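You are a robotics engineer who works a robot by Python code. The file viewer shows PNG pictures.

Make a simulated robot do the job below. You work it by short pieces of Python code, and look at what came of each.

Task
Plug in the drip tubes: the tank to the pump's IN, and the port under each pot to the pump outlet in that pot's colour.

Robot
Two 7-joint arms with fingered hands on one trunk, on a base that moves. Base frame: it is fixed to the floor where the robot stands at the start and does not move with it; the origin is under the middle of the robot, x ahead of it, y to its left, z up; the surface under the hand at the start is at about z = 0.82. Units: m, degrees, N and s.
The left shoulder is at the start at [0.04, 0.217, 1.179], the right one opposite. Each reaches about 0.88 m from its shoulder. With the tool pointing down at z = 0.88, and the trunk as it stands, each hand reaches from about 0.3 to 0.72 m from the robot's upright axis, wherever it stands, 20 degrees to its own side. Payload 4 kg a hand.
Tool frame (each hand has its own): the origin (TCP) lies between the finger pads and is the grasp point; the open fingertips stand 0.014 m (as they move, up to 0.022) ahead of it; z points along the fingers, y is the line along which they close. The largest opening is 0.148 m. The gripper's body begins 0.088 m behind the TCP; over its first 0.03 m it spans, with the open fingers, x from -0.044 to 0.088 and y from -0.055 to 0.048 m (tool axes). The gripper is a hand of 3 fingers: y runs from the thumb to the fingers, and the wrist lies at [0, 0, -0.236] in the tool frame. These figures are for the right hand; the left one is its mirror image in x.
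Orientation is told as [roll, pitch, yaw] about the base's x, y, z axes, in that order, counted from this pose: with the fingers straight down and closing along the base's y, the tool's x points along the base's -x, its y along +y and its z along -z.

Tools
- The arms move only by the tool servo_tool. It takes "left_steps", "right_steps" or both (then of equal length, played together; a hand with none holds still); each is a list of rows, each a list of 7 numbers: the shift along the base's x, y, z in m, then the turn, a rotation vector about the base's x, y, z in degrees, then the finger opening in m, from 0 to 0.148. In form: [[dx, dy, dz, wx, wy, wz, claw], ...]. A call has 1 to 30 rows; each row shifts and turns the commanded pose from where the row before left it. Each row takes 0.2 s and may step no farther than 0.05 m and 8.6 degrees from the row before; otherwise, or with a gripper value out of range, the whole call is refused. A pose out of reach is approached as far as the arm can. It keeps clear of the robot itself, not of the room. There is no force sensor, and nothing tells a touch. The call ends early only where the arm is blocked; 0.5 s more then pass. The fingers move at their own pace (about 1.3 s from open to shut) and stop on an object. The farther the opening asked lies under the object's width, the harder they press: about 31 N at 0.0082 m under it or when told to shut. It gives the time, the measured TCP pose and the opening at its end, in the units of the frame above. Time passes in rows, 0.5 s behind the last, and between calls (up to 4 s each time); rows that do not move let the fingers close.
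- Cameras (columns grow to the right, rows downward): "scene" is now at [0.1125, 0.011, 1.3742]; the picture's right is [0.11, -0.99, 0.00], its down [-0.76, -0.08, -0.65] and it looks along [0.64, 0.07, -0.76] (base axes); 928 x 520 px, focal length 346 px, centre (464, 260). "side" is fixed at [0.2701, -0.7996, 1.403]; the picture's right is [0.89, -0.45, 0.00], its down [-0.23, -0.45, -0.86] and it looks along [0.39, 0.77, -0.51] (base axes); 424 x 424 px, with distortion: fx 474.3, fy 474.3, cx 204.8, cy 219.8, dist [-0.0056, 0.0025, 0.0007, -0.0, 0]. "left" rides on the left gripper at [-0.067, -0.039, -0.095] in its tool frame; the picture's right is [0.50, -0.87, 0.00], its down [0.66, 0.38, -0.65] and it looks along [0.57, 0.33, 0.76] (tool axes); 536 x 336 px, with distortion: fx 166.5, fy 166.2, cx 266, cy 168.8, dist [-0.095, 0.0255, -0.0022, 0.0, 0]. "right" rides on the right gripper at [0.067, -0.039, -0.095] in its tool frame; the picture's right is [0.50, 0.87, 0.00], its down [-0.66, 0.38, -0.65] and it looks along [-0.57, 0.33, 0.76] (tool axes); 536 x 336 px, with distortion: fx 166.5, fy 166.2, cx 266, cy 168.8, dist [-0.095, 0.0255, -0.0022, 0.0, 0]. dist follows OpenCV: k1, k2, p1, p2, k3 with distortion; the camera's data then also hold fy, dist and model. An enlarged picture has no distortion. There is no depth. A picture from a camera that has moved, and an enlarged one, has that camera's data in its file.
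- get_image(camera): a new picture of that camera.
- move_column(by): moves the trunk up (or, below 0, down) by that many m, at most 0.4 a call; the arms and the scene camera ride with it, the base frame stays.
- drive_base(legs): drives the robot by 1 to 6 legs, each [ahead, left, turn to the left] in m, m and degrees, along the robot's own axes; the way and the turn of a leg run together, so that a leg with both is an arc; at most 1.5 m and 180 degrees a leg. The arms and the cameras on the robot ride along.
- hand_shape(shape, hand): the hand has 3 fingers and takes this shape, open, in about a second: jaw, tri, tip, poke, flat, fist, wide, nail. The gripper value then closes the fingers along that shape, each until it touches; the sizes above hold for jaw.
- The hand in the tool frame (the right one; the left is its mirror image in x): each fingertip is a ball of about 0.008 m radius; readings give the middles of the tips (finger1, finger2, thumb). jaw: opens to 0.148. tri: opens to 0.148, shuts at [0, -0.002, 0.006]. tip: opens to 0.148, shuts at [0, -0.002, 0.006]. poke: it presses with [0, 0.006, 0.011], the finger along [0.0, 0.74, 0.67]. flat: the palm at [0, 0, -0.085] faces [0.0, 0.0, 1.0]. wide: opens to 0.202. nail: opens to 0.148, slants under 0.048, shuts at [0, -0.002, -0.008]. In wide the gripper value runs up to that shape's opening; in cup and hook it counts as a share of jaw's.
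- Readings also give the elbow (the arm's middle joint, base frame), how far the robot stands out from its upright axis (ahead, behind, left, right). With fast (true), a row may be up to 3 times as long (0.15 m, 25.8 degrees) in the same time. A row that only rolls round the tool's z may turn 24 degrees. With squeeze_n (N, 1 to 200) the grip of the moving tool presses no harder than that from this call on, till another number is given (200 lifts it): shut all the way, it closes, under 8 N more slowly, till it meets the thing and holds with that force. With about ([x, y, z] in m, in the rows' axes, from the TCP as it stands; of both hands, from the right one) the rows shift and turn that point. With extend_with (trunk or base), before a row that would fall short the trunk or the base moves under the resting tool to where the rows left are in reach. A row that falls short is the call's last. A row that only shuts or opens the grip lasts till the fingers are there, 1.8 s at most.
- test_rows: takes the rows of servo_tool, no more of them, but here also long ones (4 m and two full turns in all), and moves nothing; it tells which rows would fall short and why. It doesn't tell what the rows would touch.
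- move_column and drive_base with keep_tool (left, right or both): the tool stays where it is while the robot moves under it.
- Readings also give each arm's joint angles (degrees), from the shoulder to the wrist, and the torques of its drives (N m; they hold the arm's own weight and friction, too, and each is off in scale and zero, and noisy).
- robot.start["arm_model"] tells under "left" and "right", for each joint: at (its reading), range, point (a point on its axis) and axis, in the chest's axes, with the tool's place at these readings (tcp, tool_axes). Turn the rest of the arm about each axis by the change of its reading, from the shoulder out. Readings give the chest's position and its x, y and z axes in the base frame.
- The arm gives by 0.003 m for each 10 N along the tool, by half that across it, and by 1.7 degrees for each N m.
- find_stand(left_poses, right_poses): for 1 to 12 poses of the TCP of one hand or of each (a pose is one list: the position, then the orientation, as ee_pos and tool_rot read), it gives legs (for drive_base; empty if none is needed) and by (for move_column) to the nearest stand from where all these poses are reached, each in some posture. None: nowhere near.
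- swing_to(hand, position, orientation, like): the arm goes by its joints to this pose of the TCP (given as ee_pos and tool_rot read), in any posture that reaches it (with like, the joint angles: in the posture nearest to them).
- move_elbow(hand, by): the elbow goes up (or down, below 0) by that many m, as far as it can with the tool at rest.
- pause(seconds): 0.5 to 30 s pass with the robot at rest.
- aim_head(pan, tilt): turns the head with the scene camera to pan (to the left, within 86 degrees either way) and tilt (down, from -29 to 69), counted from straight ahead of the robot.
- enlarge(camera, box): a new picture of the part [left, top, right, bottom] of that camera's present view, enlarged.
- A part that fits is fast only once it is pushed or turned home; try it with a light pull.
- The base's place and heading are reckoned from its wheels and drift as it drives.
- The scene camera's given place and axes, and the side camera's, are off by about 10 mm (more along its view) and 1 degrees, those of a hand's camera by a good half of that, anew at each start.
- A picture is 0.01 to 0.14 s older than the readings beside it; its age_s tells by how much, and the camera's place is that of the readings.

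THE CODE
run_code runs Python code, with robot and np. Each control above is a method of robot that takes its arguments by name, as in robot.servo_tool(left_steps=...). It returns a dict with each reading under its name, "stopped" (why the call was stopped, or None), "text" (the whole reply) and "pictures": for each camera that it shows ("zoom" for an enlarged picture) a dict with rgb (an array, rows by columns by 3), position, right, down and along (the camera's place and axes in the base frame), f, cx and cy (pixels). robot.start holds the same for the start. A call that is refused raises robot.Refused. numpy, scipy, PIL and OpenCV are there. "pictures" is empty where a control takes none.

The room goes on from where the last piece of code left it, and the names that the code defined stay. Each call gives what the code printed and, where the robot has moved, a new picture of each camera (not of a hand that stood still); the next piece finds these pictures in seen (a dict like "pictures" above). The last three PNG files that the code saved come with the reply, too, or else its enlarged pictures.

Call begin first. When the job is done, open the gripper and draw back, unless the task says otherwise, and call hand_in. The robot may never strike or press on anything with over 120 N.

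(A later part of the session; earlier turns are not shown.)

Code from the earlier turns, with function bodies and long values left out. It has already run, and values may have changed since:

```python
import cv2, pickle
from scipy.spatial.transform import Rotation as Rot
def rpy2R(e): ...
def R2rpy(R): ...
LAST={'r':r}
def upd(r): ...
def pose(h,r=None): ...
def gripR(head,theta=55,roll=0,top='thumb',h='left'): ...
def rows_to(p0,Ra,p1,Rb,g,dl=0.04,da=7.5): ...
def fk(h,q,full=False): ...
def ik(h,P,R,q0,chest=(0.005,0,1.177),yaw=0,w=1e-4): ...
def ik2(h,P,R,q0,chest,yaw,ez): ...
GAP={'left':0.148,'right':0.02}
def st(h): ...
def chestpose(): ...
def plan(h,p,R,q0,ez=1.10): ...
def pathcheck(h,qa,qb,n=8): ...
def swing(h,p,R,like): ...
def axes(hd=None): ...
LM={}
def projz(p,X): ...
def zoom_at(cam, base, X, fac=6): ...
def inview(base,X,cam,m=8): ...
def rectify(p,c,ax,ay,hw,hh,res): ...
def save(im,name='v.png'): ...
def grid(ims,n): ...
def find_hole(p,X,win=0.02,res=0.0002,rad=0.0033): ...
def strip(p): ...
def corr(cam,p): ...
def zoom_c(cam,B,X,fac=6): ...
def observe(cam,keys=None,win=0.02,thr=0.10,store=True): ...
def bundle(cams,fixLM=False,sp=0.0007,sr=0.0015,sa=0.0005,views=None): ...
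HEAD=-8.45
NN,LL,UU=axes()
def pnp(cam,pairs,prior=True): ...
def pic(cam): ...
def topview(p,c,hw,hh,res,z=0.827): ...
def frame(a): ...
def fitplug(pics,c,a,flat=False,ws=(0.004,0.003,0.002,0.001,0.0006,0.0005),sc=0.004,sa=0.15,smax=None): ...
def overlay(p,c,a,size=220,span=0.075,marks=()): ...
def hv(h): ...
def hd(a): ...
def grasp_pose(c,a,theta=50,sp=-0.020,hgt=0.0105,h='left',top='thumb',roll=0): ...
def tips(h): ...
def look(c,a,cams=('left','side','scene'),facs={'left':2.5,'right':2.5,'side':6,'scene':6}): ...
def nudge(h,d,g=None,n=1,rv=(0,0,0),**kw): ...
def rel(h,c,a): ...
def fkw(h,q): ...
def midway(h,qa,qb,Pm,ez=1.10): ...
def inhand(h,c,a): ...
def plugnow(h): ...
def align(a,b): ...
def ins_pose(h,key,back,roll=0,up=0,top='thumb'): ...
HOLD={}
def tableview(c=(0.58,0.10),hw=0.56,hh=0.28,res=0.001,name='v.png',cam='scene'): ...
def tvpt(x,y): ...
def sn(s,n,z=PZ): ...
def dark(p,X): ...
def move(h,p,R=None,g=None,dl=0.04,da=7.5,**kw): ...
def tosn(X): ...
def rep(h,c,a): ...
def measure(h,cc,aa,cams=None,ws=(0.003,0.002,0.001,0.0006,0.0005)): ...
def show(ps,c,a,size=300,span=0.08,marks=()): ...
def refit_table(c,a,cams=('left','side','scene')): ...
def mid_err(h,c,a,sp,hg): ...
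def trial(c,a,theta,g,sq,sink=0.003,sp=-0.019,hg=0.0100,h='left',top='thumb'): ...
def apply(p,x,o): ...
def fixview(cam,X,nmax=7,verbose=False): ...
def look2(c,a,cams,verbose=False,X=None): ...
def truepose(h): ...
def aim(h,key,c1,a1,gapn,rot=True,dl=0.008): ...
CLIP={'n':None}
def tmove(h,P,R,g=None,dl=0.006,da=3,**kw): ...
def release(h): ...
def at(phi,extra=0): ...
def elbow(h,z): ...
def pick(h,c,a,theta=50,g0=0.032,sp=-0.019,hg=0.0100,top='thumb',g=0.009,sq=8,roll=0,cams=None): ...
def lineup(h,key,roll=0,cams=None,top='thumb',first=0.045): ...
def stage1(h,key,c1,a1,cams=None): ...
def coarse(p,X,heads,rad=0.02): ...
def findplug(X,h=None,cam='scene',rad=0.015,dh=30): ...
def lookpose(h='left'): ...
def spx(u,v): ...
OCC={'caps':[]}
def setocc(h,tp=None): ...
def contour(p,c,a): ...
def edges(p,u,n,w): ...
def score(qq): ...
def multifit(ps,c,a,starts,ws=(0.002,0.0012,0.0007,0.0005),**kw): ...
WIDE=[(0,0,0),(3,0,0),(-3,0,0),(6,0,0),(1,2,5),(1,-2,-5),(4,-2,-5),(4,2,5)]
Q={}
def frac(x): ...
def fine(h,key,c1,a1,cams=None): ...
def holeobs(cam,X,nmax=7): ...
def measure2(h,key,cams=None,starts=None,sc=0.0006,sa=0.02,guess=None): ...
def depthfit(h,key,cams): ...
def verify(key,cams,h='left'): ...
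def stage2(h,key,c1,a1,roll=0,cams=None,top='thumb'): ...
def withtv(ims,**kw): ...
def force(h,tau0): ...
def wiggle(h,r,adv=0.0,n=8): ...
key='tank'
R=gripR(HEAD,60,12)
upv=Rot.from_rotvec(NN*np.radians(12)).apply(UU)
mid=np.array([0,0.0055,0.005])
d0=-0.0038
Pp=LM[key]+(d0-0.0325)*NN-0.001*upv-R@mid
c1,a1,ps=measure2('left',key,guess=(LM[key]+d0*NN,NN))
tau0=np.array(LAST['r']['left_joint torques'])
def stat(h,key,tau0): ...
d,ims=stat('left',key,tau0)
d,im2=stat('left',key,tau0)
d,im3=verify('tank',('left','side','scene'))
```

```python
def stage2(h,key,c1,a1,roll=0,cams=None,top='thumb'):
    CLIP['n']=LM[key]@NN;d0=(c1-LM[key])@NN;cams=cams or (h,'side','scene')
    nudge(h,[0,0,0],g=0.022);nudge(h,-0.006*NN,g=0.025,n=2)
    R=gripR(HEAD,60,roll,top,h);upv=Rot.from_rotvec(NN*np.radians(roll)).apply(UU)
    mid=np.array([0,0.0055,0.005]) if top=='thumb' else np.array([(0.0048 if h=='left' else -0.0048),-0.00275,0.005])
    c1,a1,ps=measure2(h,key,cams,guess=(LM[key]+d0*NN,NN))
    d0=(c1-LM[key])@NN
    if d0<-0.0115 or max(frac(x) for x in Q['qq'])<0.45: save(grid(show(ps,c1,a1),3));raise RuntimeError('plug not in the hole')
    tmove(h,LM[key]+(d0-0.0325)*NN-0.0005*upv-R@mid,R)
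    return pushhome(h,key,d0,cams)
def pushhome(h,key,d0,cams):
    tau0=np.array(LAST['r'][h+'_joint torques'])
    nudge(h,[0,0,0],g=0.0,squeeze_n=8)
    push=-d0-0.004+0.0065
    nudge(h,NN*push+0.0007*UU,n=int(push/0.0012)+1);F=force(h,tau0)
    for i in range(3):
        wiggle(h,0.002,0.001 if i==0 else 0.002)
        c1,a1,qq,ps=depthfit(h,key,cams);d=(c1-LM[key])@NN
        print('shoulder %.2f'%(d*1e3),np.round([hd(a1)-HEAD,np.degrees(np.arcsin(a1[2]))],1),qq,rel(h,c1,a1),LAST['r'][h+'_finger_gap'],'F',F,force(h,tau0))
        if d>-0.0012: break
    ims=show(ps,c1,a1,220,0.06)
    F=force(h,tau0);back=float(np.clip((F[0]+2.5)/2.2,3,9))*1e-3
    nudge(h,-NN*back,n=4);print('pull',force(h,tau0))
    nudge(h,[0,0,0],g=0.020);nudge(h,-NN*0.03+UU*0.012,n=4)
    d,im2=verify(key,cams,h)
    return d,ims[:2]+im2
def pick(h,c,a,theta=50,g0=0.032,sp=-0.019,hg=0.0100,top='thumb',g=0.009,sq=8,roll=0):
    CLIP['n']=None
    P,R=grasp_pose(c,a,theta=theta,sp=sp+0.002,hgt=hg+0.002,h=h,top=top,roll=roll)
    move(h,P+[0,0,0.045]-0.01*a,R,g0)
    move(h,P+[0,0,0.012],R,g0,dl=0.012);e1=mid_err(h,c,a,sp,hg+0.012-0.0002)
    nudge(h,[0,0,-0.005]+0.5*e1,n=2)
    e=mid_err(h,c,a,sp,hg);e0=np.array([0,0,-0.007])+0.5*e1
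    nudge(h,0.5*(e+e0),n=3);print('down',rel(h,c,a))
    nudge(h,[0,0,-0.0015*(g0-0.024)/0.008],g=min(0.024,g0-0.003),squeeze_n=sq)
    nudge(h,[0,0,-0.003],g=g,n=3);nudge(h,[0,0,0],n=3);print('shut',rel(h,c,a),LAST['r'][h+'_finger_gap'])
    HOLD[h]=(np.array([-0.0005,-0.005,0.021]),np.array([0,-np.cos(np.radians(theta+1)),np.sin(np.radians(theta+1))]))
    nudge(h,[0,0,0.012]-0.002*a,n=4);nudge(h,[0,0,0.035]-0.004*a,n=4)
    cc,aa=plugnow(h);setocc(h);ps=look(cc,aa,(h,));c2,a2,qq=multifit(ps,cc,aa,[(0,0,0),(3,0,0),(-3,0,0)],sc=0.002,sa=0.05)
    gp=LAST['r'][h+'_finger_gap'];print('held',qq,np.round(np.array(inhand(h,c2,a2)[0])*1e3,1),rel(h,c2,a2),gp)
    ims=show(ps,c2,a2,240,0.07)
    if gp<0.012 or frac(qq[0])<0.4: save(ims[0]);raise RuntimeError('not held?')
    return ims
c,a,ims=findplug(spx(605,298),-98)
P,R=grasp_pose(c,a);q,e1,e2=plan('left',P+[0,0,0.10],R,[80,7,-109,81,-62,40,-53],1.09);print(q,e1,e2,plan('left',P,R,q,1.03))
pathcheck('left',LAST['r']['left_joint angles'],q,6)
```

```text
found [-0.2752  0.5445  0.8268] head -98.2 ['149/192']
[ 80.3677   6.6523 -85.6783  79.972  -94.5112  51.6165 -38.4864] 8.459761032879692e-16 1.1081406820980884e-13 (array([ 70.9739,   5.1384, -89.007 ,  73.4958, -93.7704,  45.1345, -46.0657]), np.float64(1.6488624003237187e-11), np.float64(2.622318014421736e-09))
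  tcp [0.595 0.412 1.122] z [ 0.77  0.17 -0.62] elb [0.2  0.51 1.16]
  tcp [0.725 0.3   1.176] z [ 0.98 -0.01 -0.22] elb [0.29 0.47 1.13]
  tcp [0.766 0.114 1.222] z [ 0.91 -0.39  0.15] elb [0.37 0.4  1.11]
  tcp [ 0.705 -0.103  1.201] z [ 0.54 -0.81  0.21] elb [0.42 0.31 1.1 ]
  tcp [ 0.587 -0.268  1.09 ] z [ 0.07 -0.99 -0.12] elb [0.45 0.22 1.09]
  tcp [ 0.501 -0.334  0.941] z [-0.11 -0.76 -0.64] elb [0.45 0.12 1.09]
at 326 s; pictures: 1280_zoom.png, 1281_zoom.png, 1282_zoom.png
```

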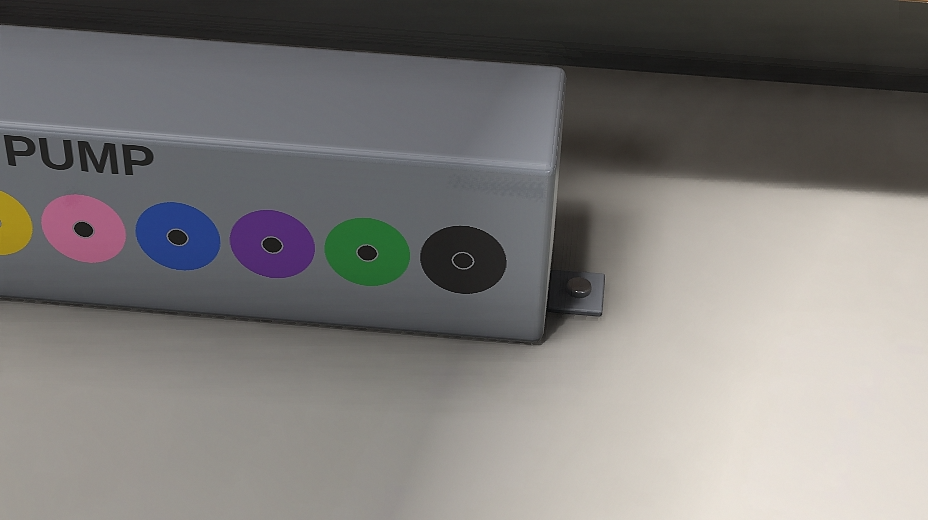

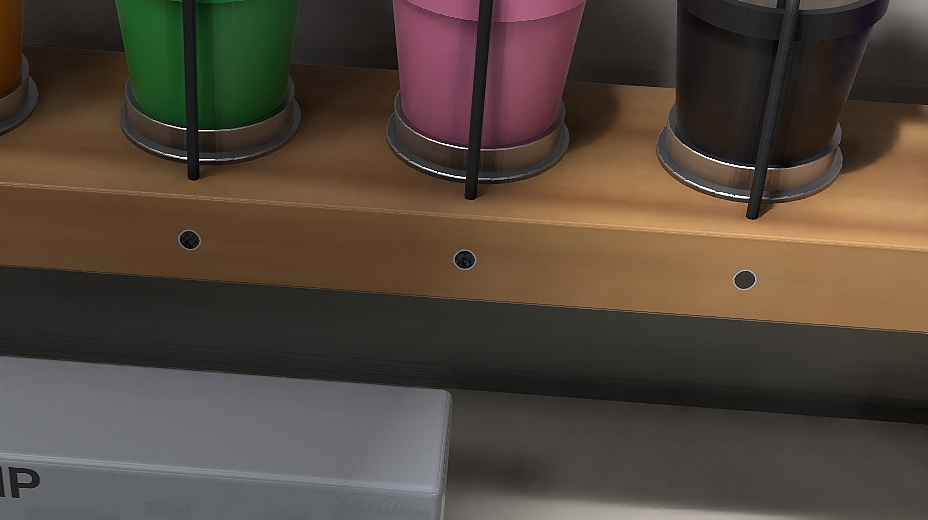

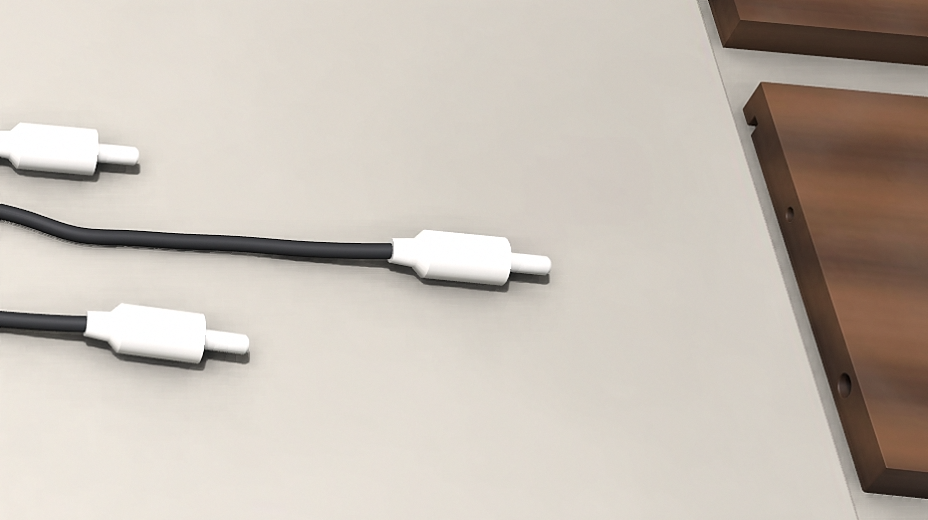

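```python
def goswing(h,P,R,qlike,Pm,ez=1.09):
    qa=np.array(LAST['r'][h+'_joint angles']);qb,e1,e2=plan(h,P,R,qlike,ez);assert e1<0.002 and e2<1,(qb,e1,e2)
    if qa[5]*qb[5]<0:
        qm=midway(h,qa,qb,np.array(Pm),ez+0.02);legs=[(qa,qm),(qm,qb)]
    else: legs=[(qa,qb)]
    for a_,b_ in legs:
        pts=np.array([fkw(h,a_*(1-s)+b_*s)[0] for s in np.linspace(0,1,9)])
        print('leg',np.round(b_),'zmin %.3f zmax %.3f nmax %.3f'%(pts[:,2].min(),pts[:,2].max(),(pts@NN).max()))
        assert (pts@NN).max()<0.72 and pts[:,2].min()>0.865
    if len(legs)==2:
        pm,Rm,_=fkw(h,qm);swing(h,pm,Rm,qm)
    swing(h,P,R,qb);st(h)
QPOS=[80,7,-100,75,-70,55,-70];QNEG=[70,55,-85,100,50,-70,-95]
goswing('left',P+[0,0,0.10],R,QPOS,sn(0.10,0.60,1.0))
ims+=pick('left',c,a);st('left');save(grid(ims,2))
```

```text
leg [ 79.  61. -94. 110. -29.   6. -75.] zmin 1.000 zmax 1.134 nmax 0.675
leg [ 80.   7. -86.  80. -95.  52. -38.] zmin 0.941 zmax 1.000 nmax 0.601
left [0.4997, -0.334, 0.9402] [-49.9, 0.0, -8.3] gap 0.0297 q [81.4, 6.8, -86.2, 81.6, -95.1, 51.0, -36.4] elb [0.4583, 0.1182, 1.0931] chest [0.0302, -0.0551, 1.1442]
down [[-19.6, 19.9, 2.6], [-20.1, -21.8, 2.4], [2.9, -0.7, 30.6]]
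shut [[-13.7, 12.1, 6.8], [-14.9, -10.6, 6.2], [-9.3, 1.0, 15.0]] 0.0135
held ['85/109'] [ 3.1 -1.6 26.6] [[-17.9, 14.6, 13.2], [-19.7, -8.0, 12.8], [-13.0, 3.4, 20.9]] 0.0134
left [0.5022, -0.3309, 0.8866] [-49.9, 0.0, -8.1] gap 0.0134 q [75.9, 6.8, -87.9, 79.4, -96.0, 47.6, -39.6] elb [0.4535, 0.1175, 1.0566] chest [0.0301, -0.0551, 1.1443]
at 343 s; pictures: scene, left, side, v.png
```

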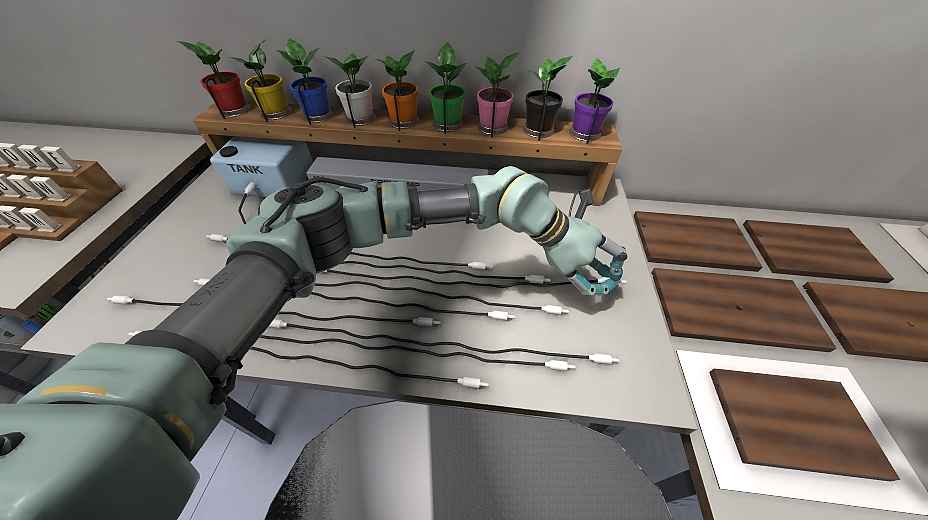

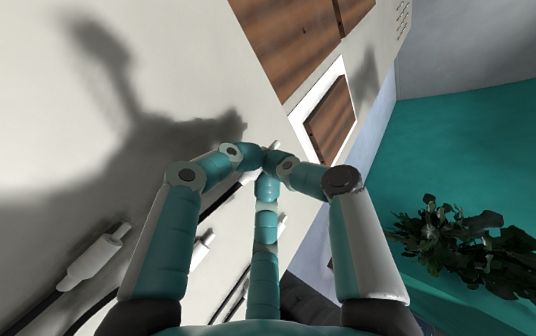

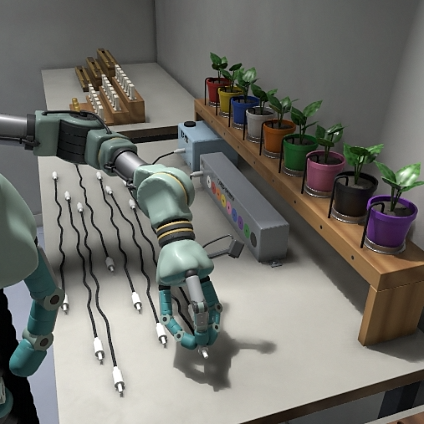

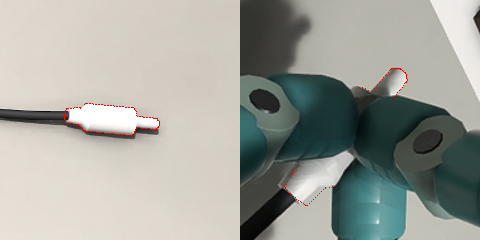

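```python
def pick(h,c,a,theta=50,g0=0.032,sp=-0.020,hg=0.0095,top='thumb',g=0.009,sq=8,roll=0,hover=True):
    CLIP['n']=None
    P,R=grasp_pose(c,a,theta=theta,sp=sp+0.002,hgt=hg+0.002,h=h,top=top,roll=roll)
    if hover: move(h,P+[0,0,0.045]-0.01*a,R,g0)
    move(h,P+[0,0,0.012],R,g0,dl=0.012);e1=mid_err(h,c,a,sp,hg+0.012)
    nudge(h,[0,0,-0.005]+0.5*e1,n=2);tau0=np.array(LAST['r'][h+'_joint torques'])
    e=mid_err(h,c,a,sp,hg);e0=np.array([0,0,-0.007])+0.5*e1
    nudge(h,0.5*(e+e0)+[0,0,-0.0015],n=3);print('down',rel(h,c,a),force(h,tau0))
    nudge(h,[0,0,0],g=min(0.025,g0-0.003),squeeze_n=sq)
    nudge(h,[0,0,-0.0035+0.0015*(0.032-g0)/0.007],n=2);print('pre',rel(h,c,a),force(h,tau0))
    nudge(h,[0,0,-0.0005],g=g,n=2);nudge(h,[0,0,0],n=3);print('shut',rel(h,c,a),LAST['r'][h+'_finger_gap'],force(h,tau0))
    HOLD[h]=(np.array([-0.0005,-0.005,0.021]),np.array([0,-np.cos(np.radians(theta+1)),np.sin(np.radians(theta+1))]))
    nudge(h,[0,0,0.012]-0.002*a,n=4);nudge(h,[0,0,0.035]-0.004*a,n=4)
    cc,aa=plugnow(h);setocc(h);ps=look(cc,aa,(h,'side'));c2,a2,qq=multifit(ps,cc,aa,[(0,0,0),(3,-2,0),(-3,0,0)],sc=0.001,sa=0.05)
    gp=LAST['r'][h+'_finger_gap'];print('held',qq,np.round(np.array(inhand(h,c2,a2)[0])*1e3,1),rel(h,c2,a2),gp)
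    ims=show(ps,c2,a2,240,0.07)
    if gp<0.012: save(grid(ims,2));raise RuntimeError('not held?')
    return ims
nudge('left',[0,0,-0.046]+0.004*a,n=6);print(rel('left',c,a))
nudge('left',[0,0,0.002],g=0.032);nudge('left',[0,0,0.02],n=3)
setocc('left');c,a,qq,ps=refit_table(c,a);print(tosn(c),hd(a),qq);ims=show(ps,c,a,240,0.08)
if min(frac(x) for x in qq)>0.35: ims+=pick('left',c,a,hover=False)
save(grid(ims,5))
```

```text
[[-16.3, 11.4, 8.9], [-17.5, -11.3, 8.3], [-11.9, 0.3, 17.1]]
[-0.2773  0.5456  0.8268] -98.65118994189707 ['111/153', '57/172', '86/154']
at 347 s; pictures: scene, left, side, v.png
```

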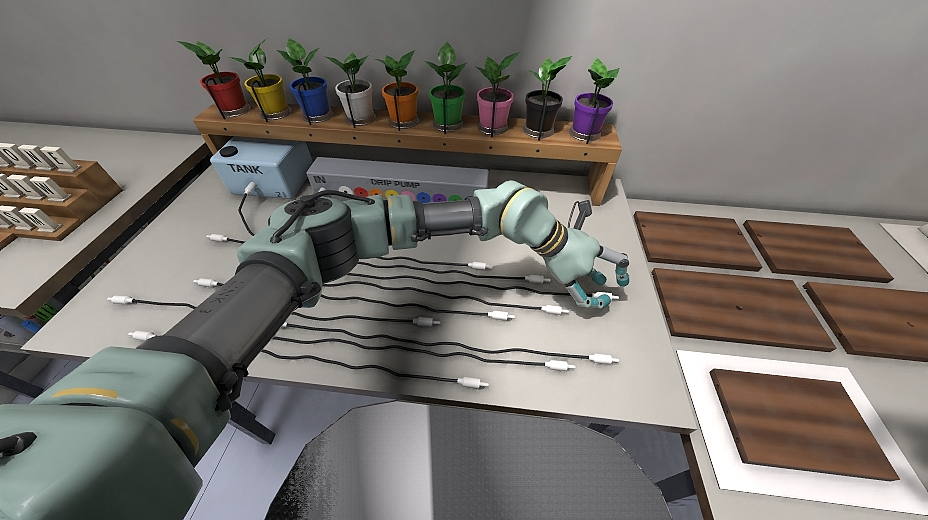

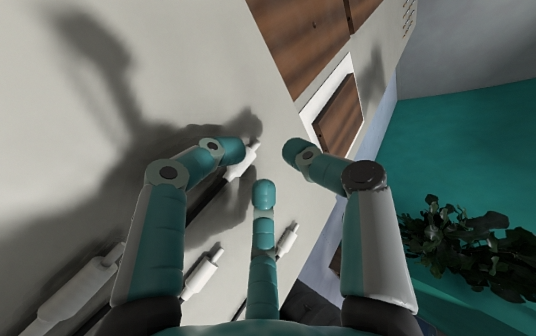

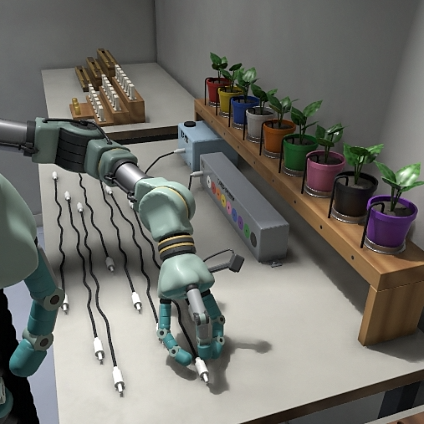

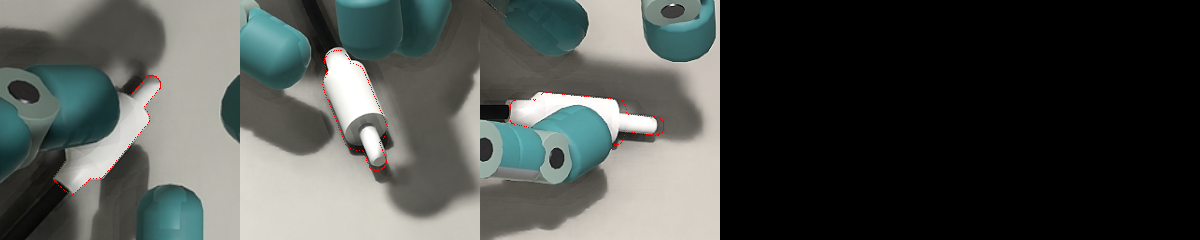

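```python
ims=pick('left',c,a,hover=False);save(grid(ims,5))
```

```text
down [[-21.5, 19.2, 3.0], [-21.1, -21.1, 2.3], [1.5, -0.3, 28.9]] [-0.7  1.3 -0.7]
pre [[-19.1, 16.0, 1.0], [-19.0, -19.8, 1.3], [0.8, -1.1, 23.8]] [-0.2  0.5 -3.7]
shut [[-16.1, 12.9, 2.1], [-16.3, -13.4, 1.9], [-4.8, 0.1, 16.1]] 0.0087 [-0.6  1.4 -2.2]
held ['85/126', '93/99'] [ 0.  -3.3 20.2] [[-17.0, 12.6, 2.1], [-16.1, -11.5, 2.0], [-5.4, 0.2, 16.0]] 0.0085
Traceback (most recent call last):
  File "code71", line 2, in <module>
    ims=pick('left',c,a,hover=False);save(grid(ims,5))
  File "code70", line 18, in pick
    if gp<0.012: save(grid(ims,2));raise RuntimeError('not held?')
                                   ^^^^^^^^^^^^^^^^^^^^^^^^^^^^^^^
RuntimeError: not held?
at 357 s; pictures: scene, left, side, v.png
```

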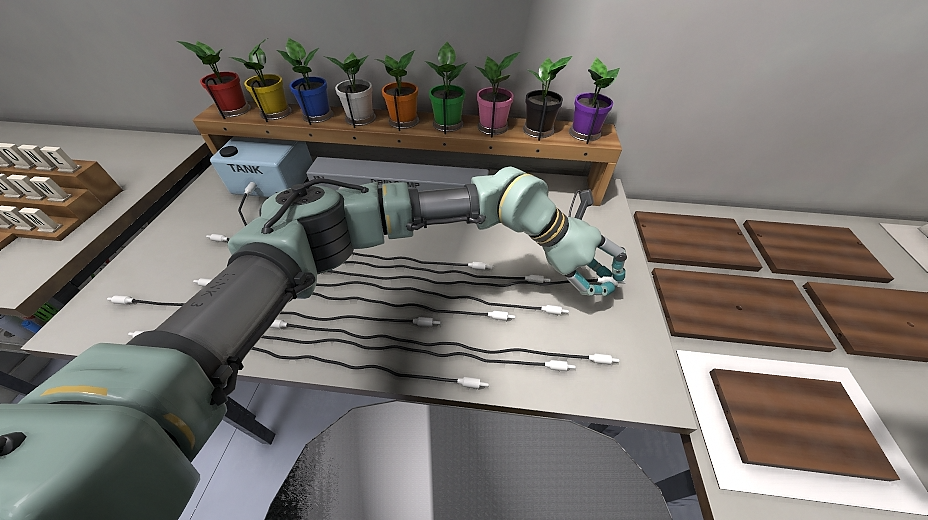

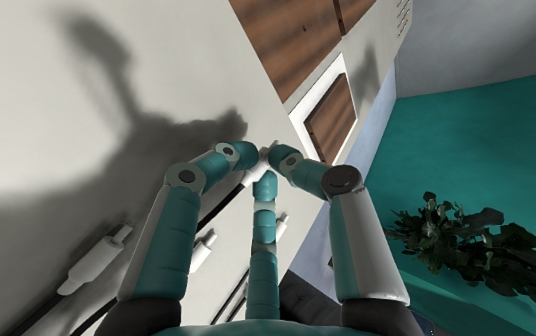

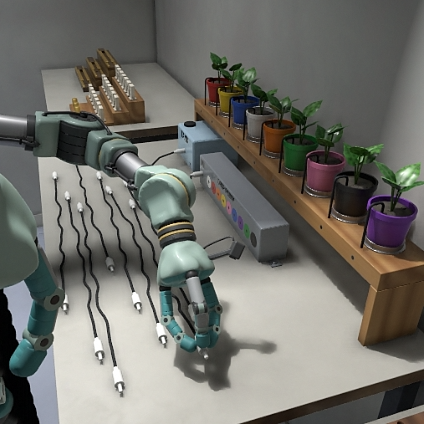

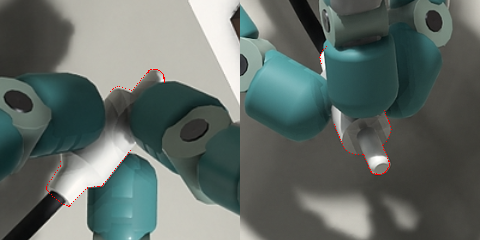

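```python
nudge('left',[0,0,0],g=0.005);print(LAST['r']['left_finger_gap'],LAST['r']['left_fingertips'])
HOLD['left']=(np.array([0,-0.0033,0.020]),HOLD['left'][1])
def tofront(h,key,roll,back=0.05,Pm=None):
    Pi,Ri=ins_pose(h,key,back,roll=roll,up=0.003)
    if LAST['r'][h+'_joint angles'][5]>0:
        p,R=pose(h)
        if p[2]<0.90: nudge(h,[0,0,0.905-p[2]],n=2)
        goswing(h,Pi-0.03*NN+0.04*UU,Ri,QNEG,Pm if Pm is not None else sn(0.5*(p@LL+Pi@LL),0.60,0.95))
    else: move(h,Pi-0.02*NN+0.03*UU,Ri,dl=0.025,da=5)
    move(h,Pi,Ri,dl=0.015);st(h);CLIP['n']=None
    c1,a1,ps=measure2(h,key,starts=WIDE);print(rel(h,c1,a1))
    return c1,a1,show(ps,c1,a1,240,0.07)
c1,a1,ims=tofront('left','Pwhite',10);save(grid(ims,3))
```

```text
0.0082 [[-0.0137, 0.0047, 0.006], [0.0123, 0.0046, 0.0064], [-0.0012, -0.0083, 0.0036]]
leg [  83.   50. -106.  109.  -37.   -6.  -60.] zmin 0.910 zmax 0.950 nmax 0.600
leg [ 73.  60. -85. 112.  50. -75. -97.] zmin 0.912 zmax 0.984 nmax 0.690
left [0.6854, 0.1952, 0.9133] [-51.0, -10.1, 81.4] gap 0.0075 q [73.3, 59.9, -83.6, 113.1, 51.3, -76.3, -97.1] elb [0.3383, 0.423, 1.0872] chest [0.0295, -0.0533, 1.1415]
left [0.7166, 0.1898, 0.8706] [-51.0, -10.1, 81.4] gap 0.0074 q [69.7, 55.4, -84.3, 103.6, 45.2, -68.9, -99.6] elb [0.353, 0.4079, 1.0663] chest [0.0297, -0.0534, 1.1415]
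tip n,l,u [-31.4   1.6   0.2] yaw,pitch [ 0.7 -1.6] ['87/120', '100/139', '0/3'] slip 4.6mm 1.8deg gap 0.0074 fix [ 0.3 -0.3  0.7] 6 own 0.12
[[-20.1, 10.5, 3.1], [-21.3, -14.6, -0.5], [-12.1, -4.2, 13.3]]
at 367 s; pictures: scene, left, side, v.png
```

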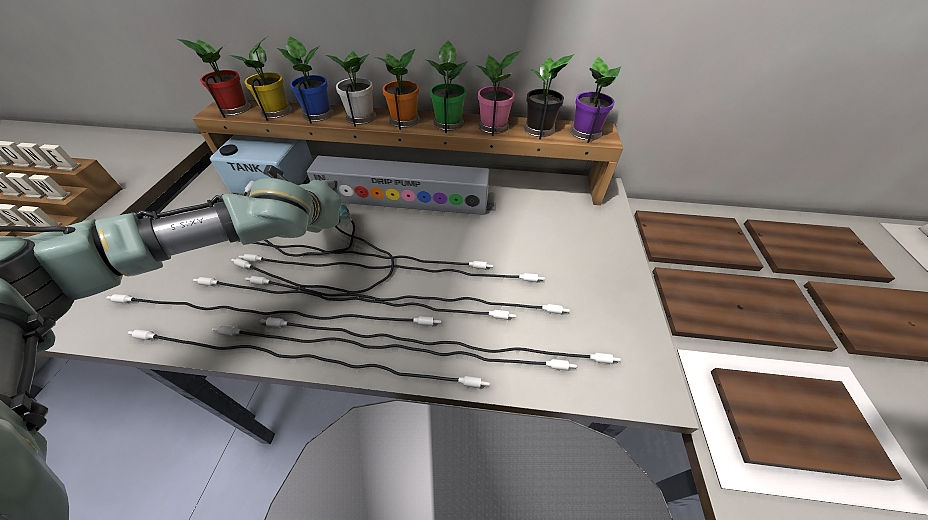

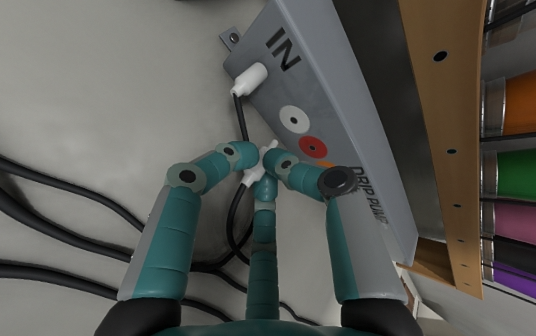

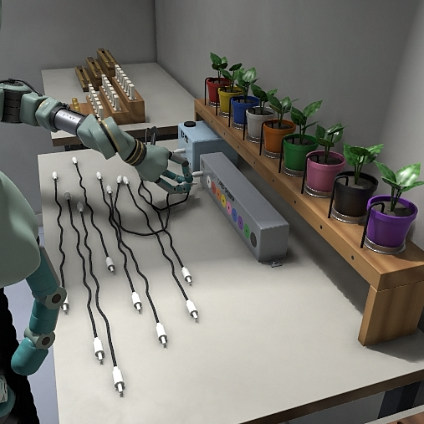

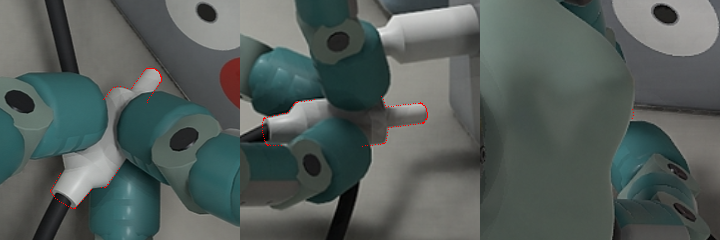

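```python
def insert(h,key,c1,a1,roll,cams=None):
    c1,a1,ims=fine(h,key,c1,a1,cams)
    c1,a1,im2=stage1(h,key,c1,a1,cams);t=c1+0.0138*a1-LM[key]
    if np.hypot(t@LL,t[2])>0.0015 or t@NN<0.005 or Q['slip']>0.003:
        save(grid(ims+im2,3));raise RuntimeError('stage 1 doubtful')
    d,im3=stage2(h,key,c1,a1,roll,cams)
    return d,ims[:2]+im3[2:]
def TVall(ims=()): withtv(list(ims),c=(0.575,0.10),hw=0.54,hh=0.235,res=0.001)
d,ims=insert('left','Pwhite',c1,a1,10)
lookpose();TVall(ims)
```

```text
tip n,l,u [-3.6 -0.6 -0.7] yaw,pitch [ 0.5 -0.5] ['88/122', '99/140', '0/19'] slip 1.9mm 0.4deg gap 0.0074 fix [ 0.1 -0.1  0.1] 5 own 0.05
tip n,l,u [-4.1 -0.5 -0. ] yaw,pitch [-0.1 -0. ] ['93/120', '90/143', '15/26'] slip 1.8mm 0.1deg gap 0.0074 fix [2.  0.5 0.6] 4 own 0.13
tip n,l,u [ 7.7 -0.3  0. ] yaw,pitch [-0.9  0.3] ['46/69', '52/88', '5/7'] slip 2.3mm 0.6deg gap 0.0077 fix [-0.2  0.2 -0.2] 5  0.09
want depth 9.5
tip n,l,u [ 9.6 -0.   0.2] yaw,pitch [1.3 1.6] ['78/106', '64/107', '5/22'] slip 1.2mm 2.1deg gap 0.0266 fix [ 1.3 -0.6  0.9] 7  0.06
shoulder -3.63 [-0.9  4.3] ['43/58', '49/74', '25/31'] [[-31.5, 9.1, 1.5], [-31.9, -10.5, -2.8], [-21.2, -3.1, 13.6]] 0.0114 F [12.7  0.3 -1.3] [13.7  0.7 -1.3]
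shoulder -0.38 [-1.1  4.3] ['43/57', '45/71', '26/30'] [[-32.8, 8.9, 2.2], [-33.0, -10.8, -1.7], [-22.5, -3.3, 14.3]] 0.0106 F [12.7  0.3 -1.3] [ 9.8  0.5 -0.6]
pull [ 0.5  0.8 -0.1]
VERIFY Pwhite shoulder n,l,u mm [ 0.45  0.05 -0.38] yaw,pitch [0.1 1.4] ['89/129', '92/139', '73/100']
Traceback (most recent call last):
  File "code73", line 11, in <module>
    lookpose();TVall(ims)
               ~~~~~^^^^^
  File "code73", line 9, in TVall
    def TVall(ims=()): withtv(list(ims),c=(0.575,0.10),hw=0.54,hh=0.235,res=0.001)
                       ~~~~~~^^^^^^^^^^^^^^^^^^^^^^^^^^^^^^^^^^^^^^^^^^^^^^^^^^^^^
  File "code65", line 37, in withtv
    tv=tableview(**kw);g=np.hstack(ims) if ims else tv[:0]
                         ~~~~~~~~~^^^^^
ValueError: all the input array dimensions except for the concatenation axis must match exactly, but along dimension 0, the array at index 0 has size 240 and the array at index 2 has size 220
at 389 s; pictures: scene, left, side, v.png
```

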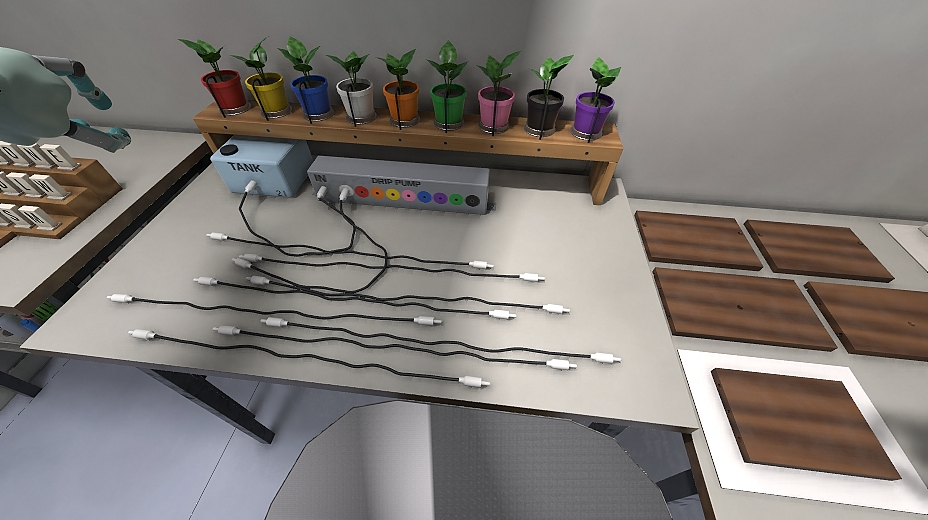

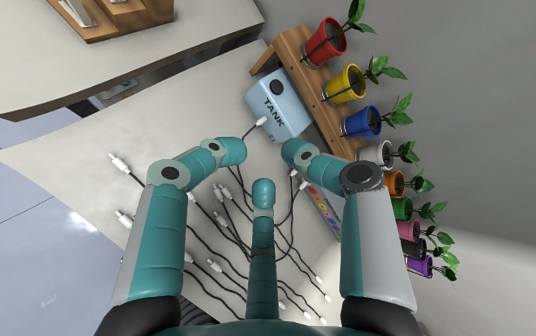

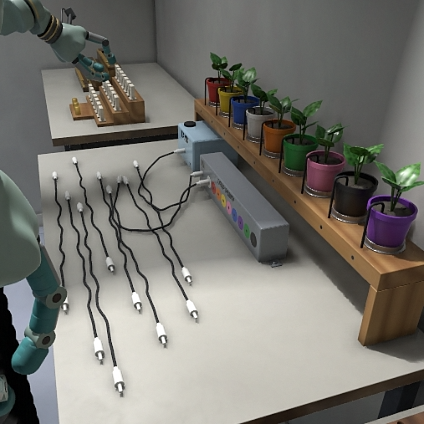

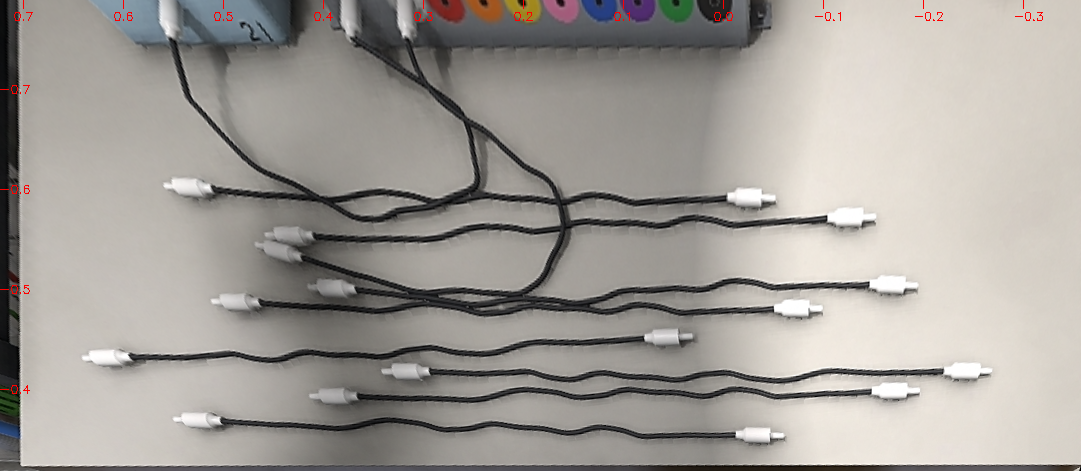

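```python
def withtv(ims,**kw):
    tv=tableview(**kw)
    if not ims: return
    g=np.hstack([cv2.resize(i,(200,200),interpolation=cv2.INTER_AREA) for i in ims])
    if g.shape[1]>tv.shape[1]: g=cv2.resize(g,None,fx=tv.shape[1]/g.shape[1],fy=tv.shape[1]/g.shape[1],interpolation=cv2.INTER_AREA)[:,:tv.shape[1]]
    save(np.vstack([tv,np.pad(g,((0,0),(0,tv.shape[1]-g.shape[1]),(0,0)))]))
def pick(h,c,a,theta=50,g0=0.032,sp=-0.021,hg=0.0095,top='thumb',g=0.006,sq=8,roll=0,hover=True):
    CLIP['n']=None
    P,R=grasp_pose(c,a,theta=theta,sp=sp+0.002,hgt=hg+0.002,h=h,top=top,roll=roll)
    if hover: move(h,P+[0,0,0.045]-0.01*a,R,g0)
    move(h,P+[0,0,0.012],R,g0,dl=0.012);e1=mid_err(h,c,a,sp,hg+0.012)
    nudge(h,[0,0,-0.005]+0.5*e1,n=2);tau0=np.array(LAST['r'][h+'_joint torques'])
    e=mid_err(h,c,a,sp,hg);e0=np.array([0,0,-0.007])+0.5*e1
    nudge(h,0.5*(e+e0)+[0,0,-0.0015],n=3);print('down',rel(h,c,a),force(h,tau0))
    nudge(h,[0,0,0],g=min(0.025,g0-0.003),squeeze_n=sq)
    nudge(h,[0,0,-0.0035+0.0015*(0.032-g0)/0.007],n=2)
    nudge(h,[0,0,-0.0005],g=g,n=2);nudge(h,[0,0,0],n=3);print('shut',rel(h,c,a),LAST['r'][h+'_finger_gap'],force(h,tau0))
    HOLD[h]=(np.array([0,-0.005,0.022]),np.array([0,-np.cos(np.radians(theta+1)),np.sin(np.radians(theta+1))]))
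    nudge(h,[0,0,0.012]-0.002*a,n=4);nudge(h,[0,0,0.035]-0.004*a,n=4)
    cc,aa=plugnow(h);setocc(h);ps=look(cc,aa,(h,'side'));c2,a2,qq=multifit(ps,cc,aa,[(0,0,0),(3,-2,0),(-3,0,0)],sc=0.001,sa=0.05)
    gp=LAST['r'][h+'_finger_gap'];ft=np.array(LAST['r'][h+'_fingertips']);w=abs(ft[0,0]-ft[1,0])
    print('held',qq,np.round(np.array(inhand(h,c2,a2)[0])*1e3,1),rel(h,c2,a2),gp,'width %.1f'%(w*1e3))
    ims=show(ps,c2,a2,240,0.07)
    if w<0.021 or frac(qq[0])<0.35: save(grid(ims,2));raise RuntimeError('not held?')
    return ims
def fetch(X,hh,dh=24,**kw):
    OCC['caps']=[];c,a,ims=findplug(X,hh,dh=dh);save(ims[0]);P,R=grasp_pose(c,a)
    if hd(a)<-62 and hd(a)>-170: goswing('left',P+[0,0,0.10],R,QPOS,sn(0.5*(P@LL+0.45),0.58,1.0))
    else: move('left',P+[0,0,0.12],R,0.032)
    return ims+pick('left',c,a,**kw)
ims=fetch(spx(531,277),-98)
c1,a1,im2=tofront('left','Pred',20);save(grid(ims+im2[:2],5))
```

```text
found [-0.1378  0.5723  0.8268] head -98.0 ['155/204']
leg [ 76.  71. -92. 114. -18.   6. -86.] zmin 1.000 zmax 1.131 nmax 0.651
leg [ 80.  24. -84.  86. -85.  57. -54.] zmin 0.941 zmax 1.001 nmax 0.584
left [0.5482, -0.2018, 0.9401] [-49.9, 0.4, -7.9] gap 0.0288 q [80.9, 24.5, -83.9, 88.0, -86.0, 56.9, -52.2] elb [0.4498, 0.2291, 1.0895] chest [0.0315, -0.0541, 1.1404]
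down [[-20.2, 21.2, 2.0], [-19.6, -20.2, 1.7], [2.6, 0.9, 27.9]] [ 0.4  0.3 -1.4]
shut [[-16.2, 12.9, 3.5], [-17.1, -12.2, 4.0], [-8.8, 0.4, 16.2]] 0.0153 [-0.1  0.6  0.4]
held ['57/126', '92/100'] [-0.3 -7.7 21.9] [[-20.5, 12.1, 0.6], [-21.1, -13.9, 1.0], [-13.1, -0.2, 12.3]] 0.015 width 26.0
leg [  84.   56. -106.  112.  -35.   -6.  -62.] zmin 0.910 zmax 0.951 nmax 0.600
leg [ 78.  52. -92. 115.  52. -92. -89.] zmin 0.912 zmax 0.982 nmax 0.686
left [0.6783, 0.1576, 0.9127] [-51.0, -20.1, 81.7] gap 0.0156 q [78.2, 52.0, -90.8, 115.9, 52.8, -93.7, -88.4] elb [0.3754, 0.3877, 1.0861] chest [0.0306, -0.0542, 1.1381]
left [0.7072, 0.1526, 0.8717] [-50.7, -19.8, 81.2] gap 0.015 q [73.1, 48.4, -91.7, 105.9, 44.3, -83.9, -91.5] elb [0.385, 0.3722, 1.0782] chest [0.0302, -0.053, 1.1483]
tip n,l,u [-33.9   0.6  -1. ] yaw,pitch [ 4.  -5.4] ['94/117', '108/141', '0/0'] slip 4.8mm 6.6deg gap 0.015 fix [-0.  -0.6  1.2] 4 own 0.08
[[-22.6, 10.8, 8.8], [-23.4, -13.0, -1.0], [-16.8, -4.6, 14.8]]
at 415 s; pictures: scene, left, side, v.png
```

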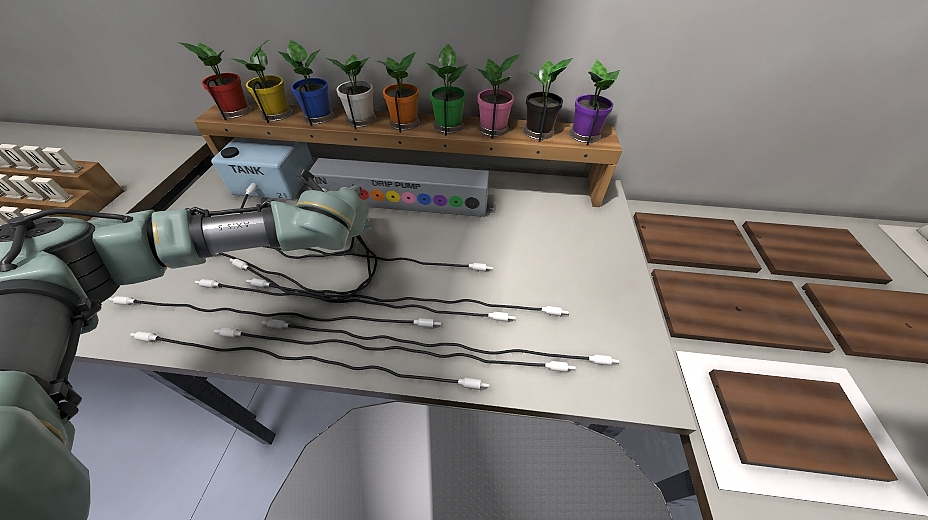

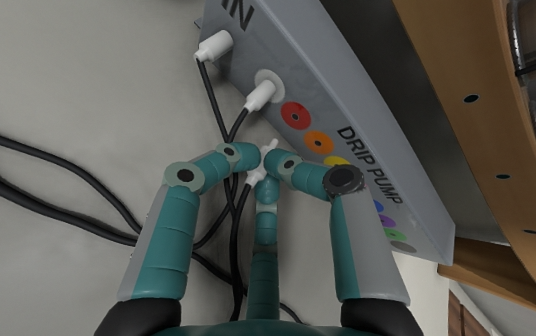

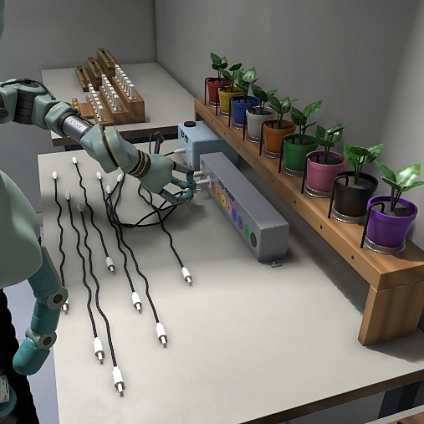

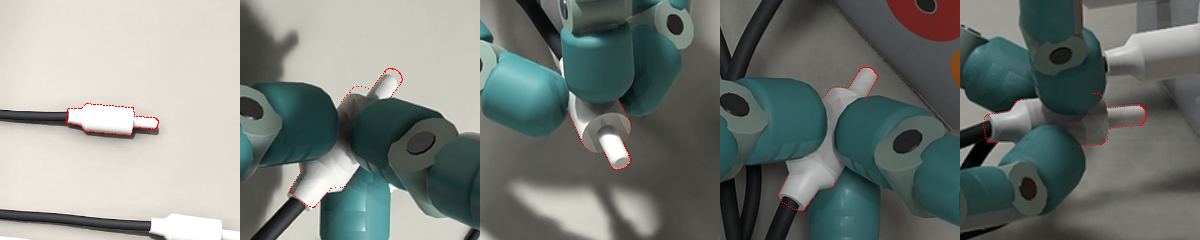

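```python
d,ims=insert('left','Pred',c1,a1,20)
lookpose();TVall(ims)
```

```text
tip n,l,u [-3.8  0.3 -0.5] yaw,pitch [-0.7 -0.5] ['60/118', '76/146', '0/0'] slip 2.1mm 0.8deg gap 0.0149 fix [0.5 0.  0.1] 4 own 0.37
tip n,l,u [8.1 0.  0.2] yaw,pitch [-1.8 -0.1] ['38/65', '50/86', '0/0'] slip 0.5mm 1.0deg gap 0.0143 fix [ 0.6 -0.4 -0.2] 3  0.08
want depth 9.5
tip n,l,u [9.6 0.  0.1] yaw,pitch [0.9 1.6] ['62/87', '47/100', '2/8'] slip 1.4mm 1.9deg gap 0.0245 fix [ 0.6 -0.6  0.9] 3  0.04
shoulder -5.30 [-0.9 -6. ] ['43/62', '21/100', '2/10'] [[-29.1, 10.2, -2.7], [-29.4, -11.2, -11.9], [-23.7, -4.3, 9.9]] 0.0106 F [12.  -0.3 -0.4] [10.5  0.5 -0.2]
shoulder -1.85 [2.6 3.7] ['28/61', '29/75', '1/23'] [[-30.0, 13.0, 3.4], [-33.1, -7.5, -6.7], [-22.5, -2.2, 12.9]] 0.0109 F [12.  -0.3 -0.4] [11.4  0.8 -0.7]
shoulder -2.21 [3.  4.5] ['24/62', '32/75', '0/3'] [[-28.5, 11.1, 3.5], [-32.2, -8.8, -6.0], [-21.9, -3.7, 13.7]] 0.0109 F [12.  -0.3 -0.4] [16.2 -0.3 -1.5]
pull [1.2 0.3 1. ]
VERIFY Pred shoulder n,l,u mm [-5.09 -0.06 -0.39] yaw,pitch [1.2 0.4] ['68/99', '103/144', '37/66']
at 444 s; pictures: scene, left, side, v.png
```

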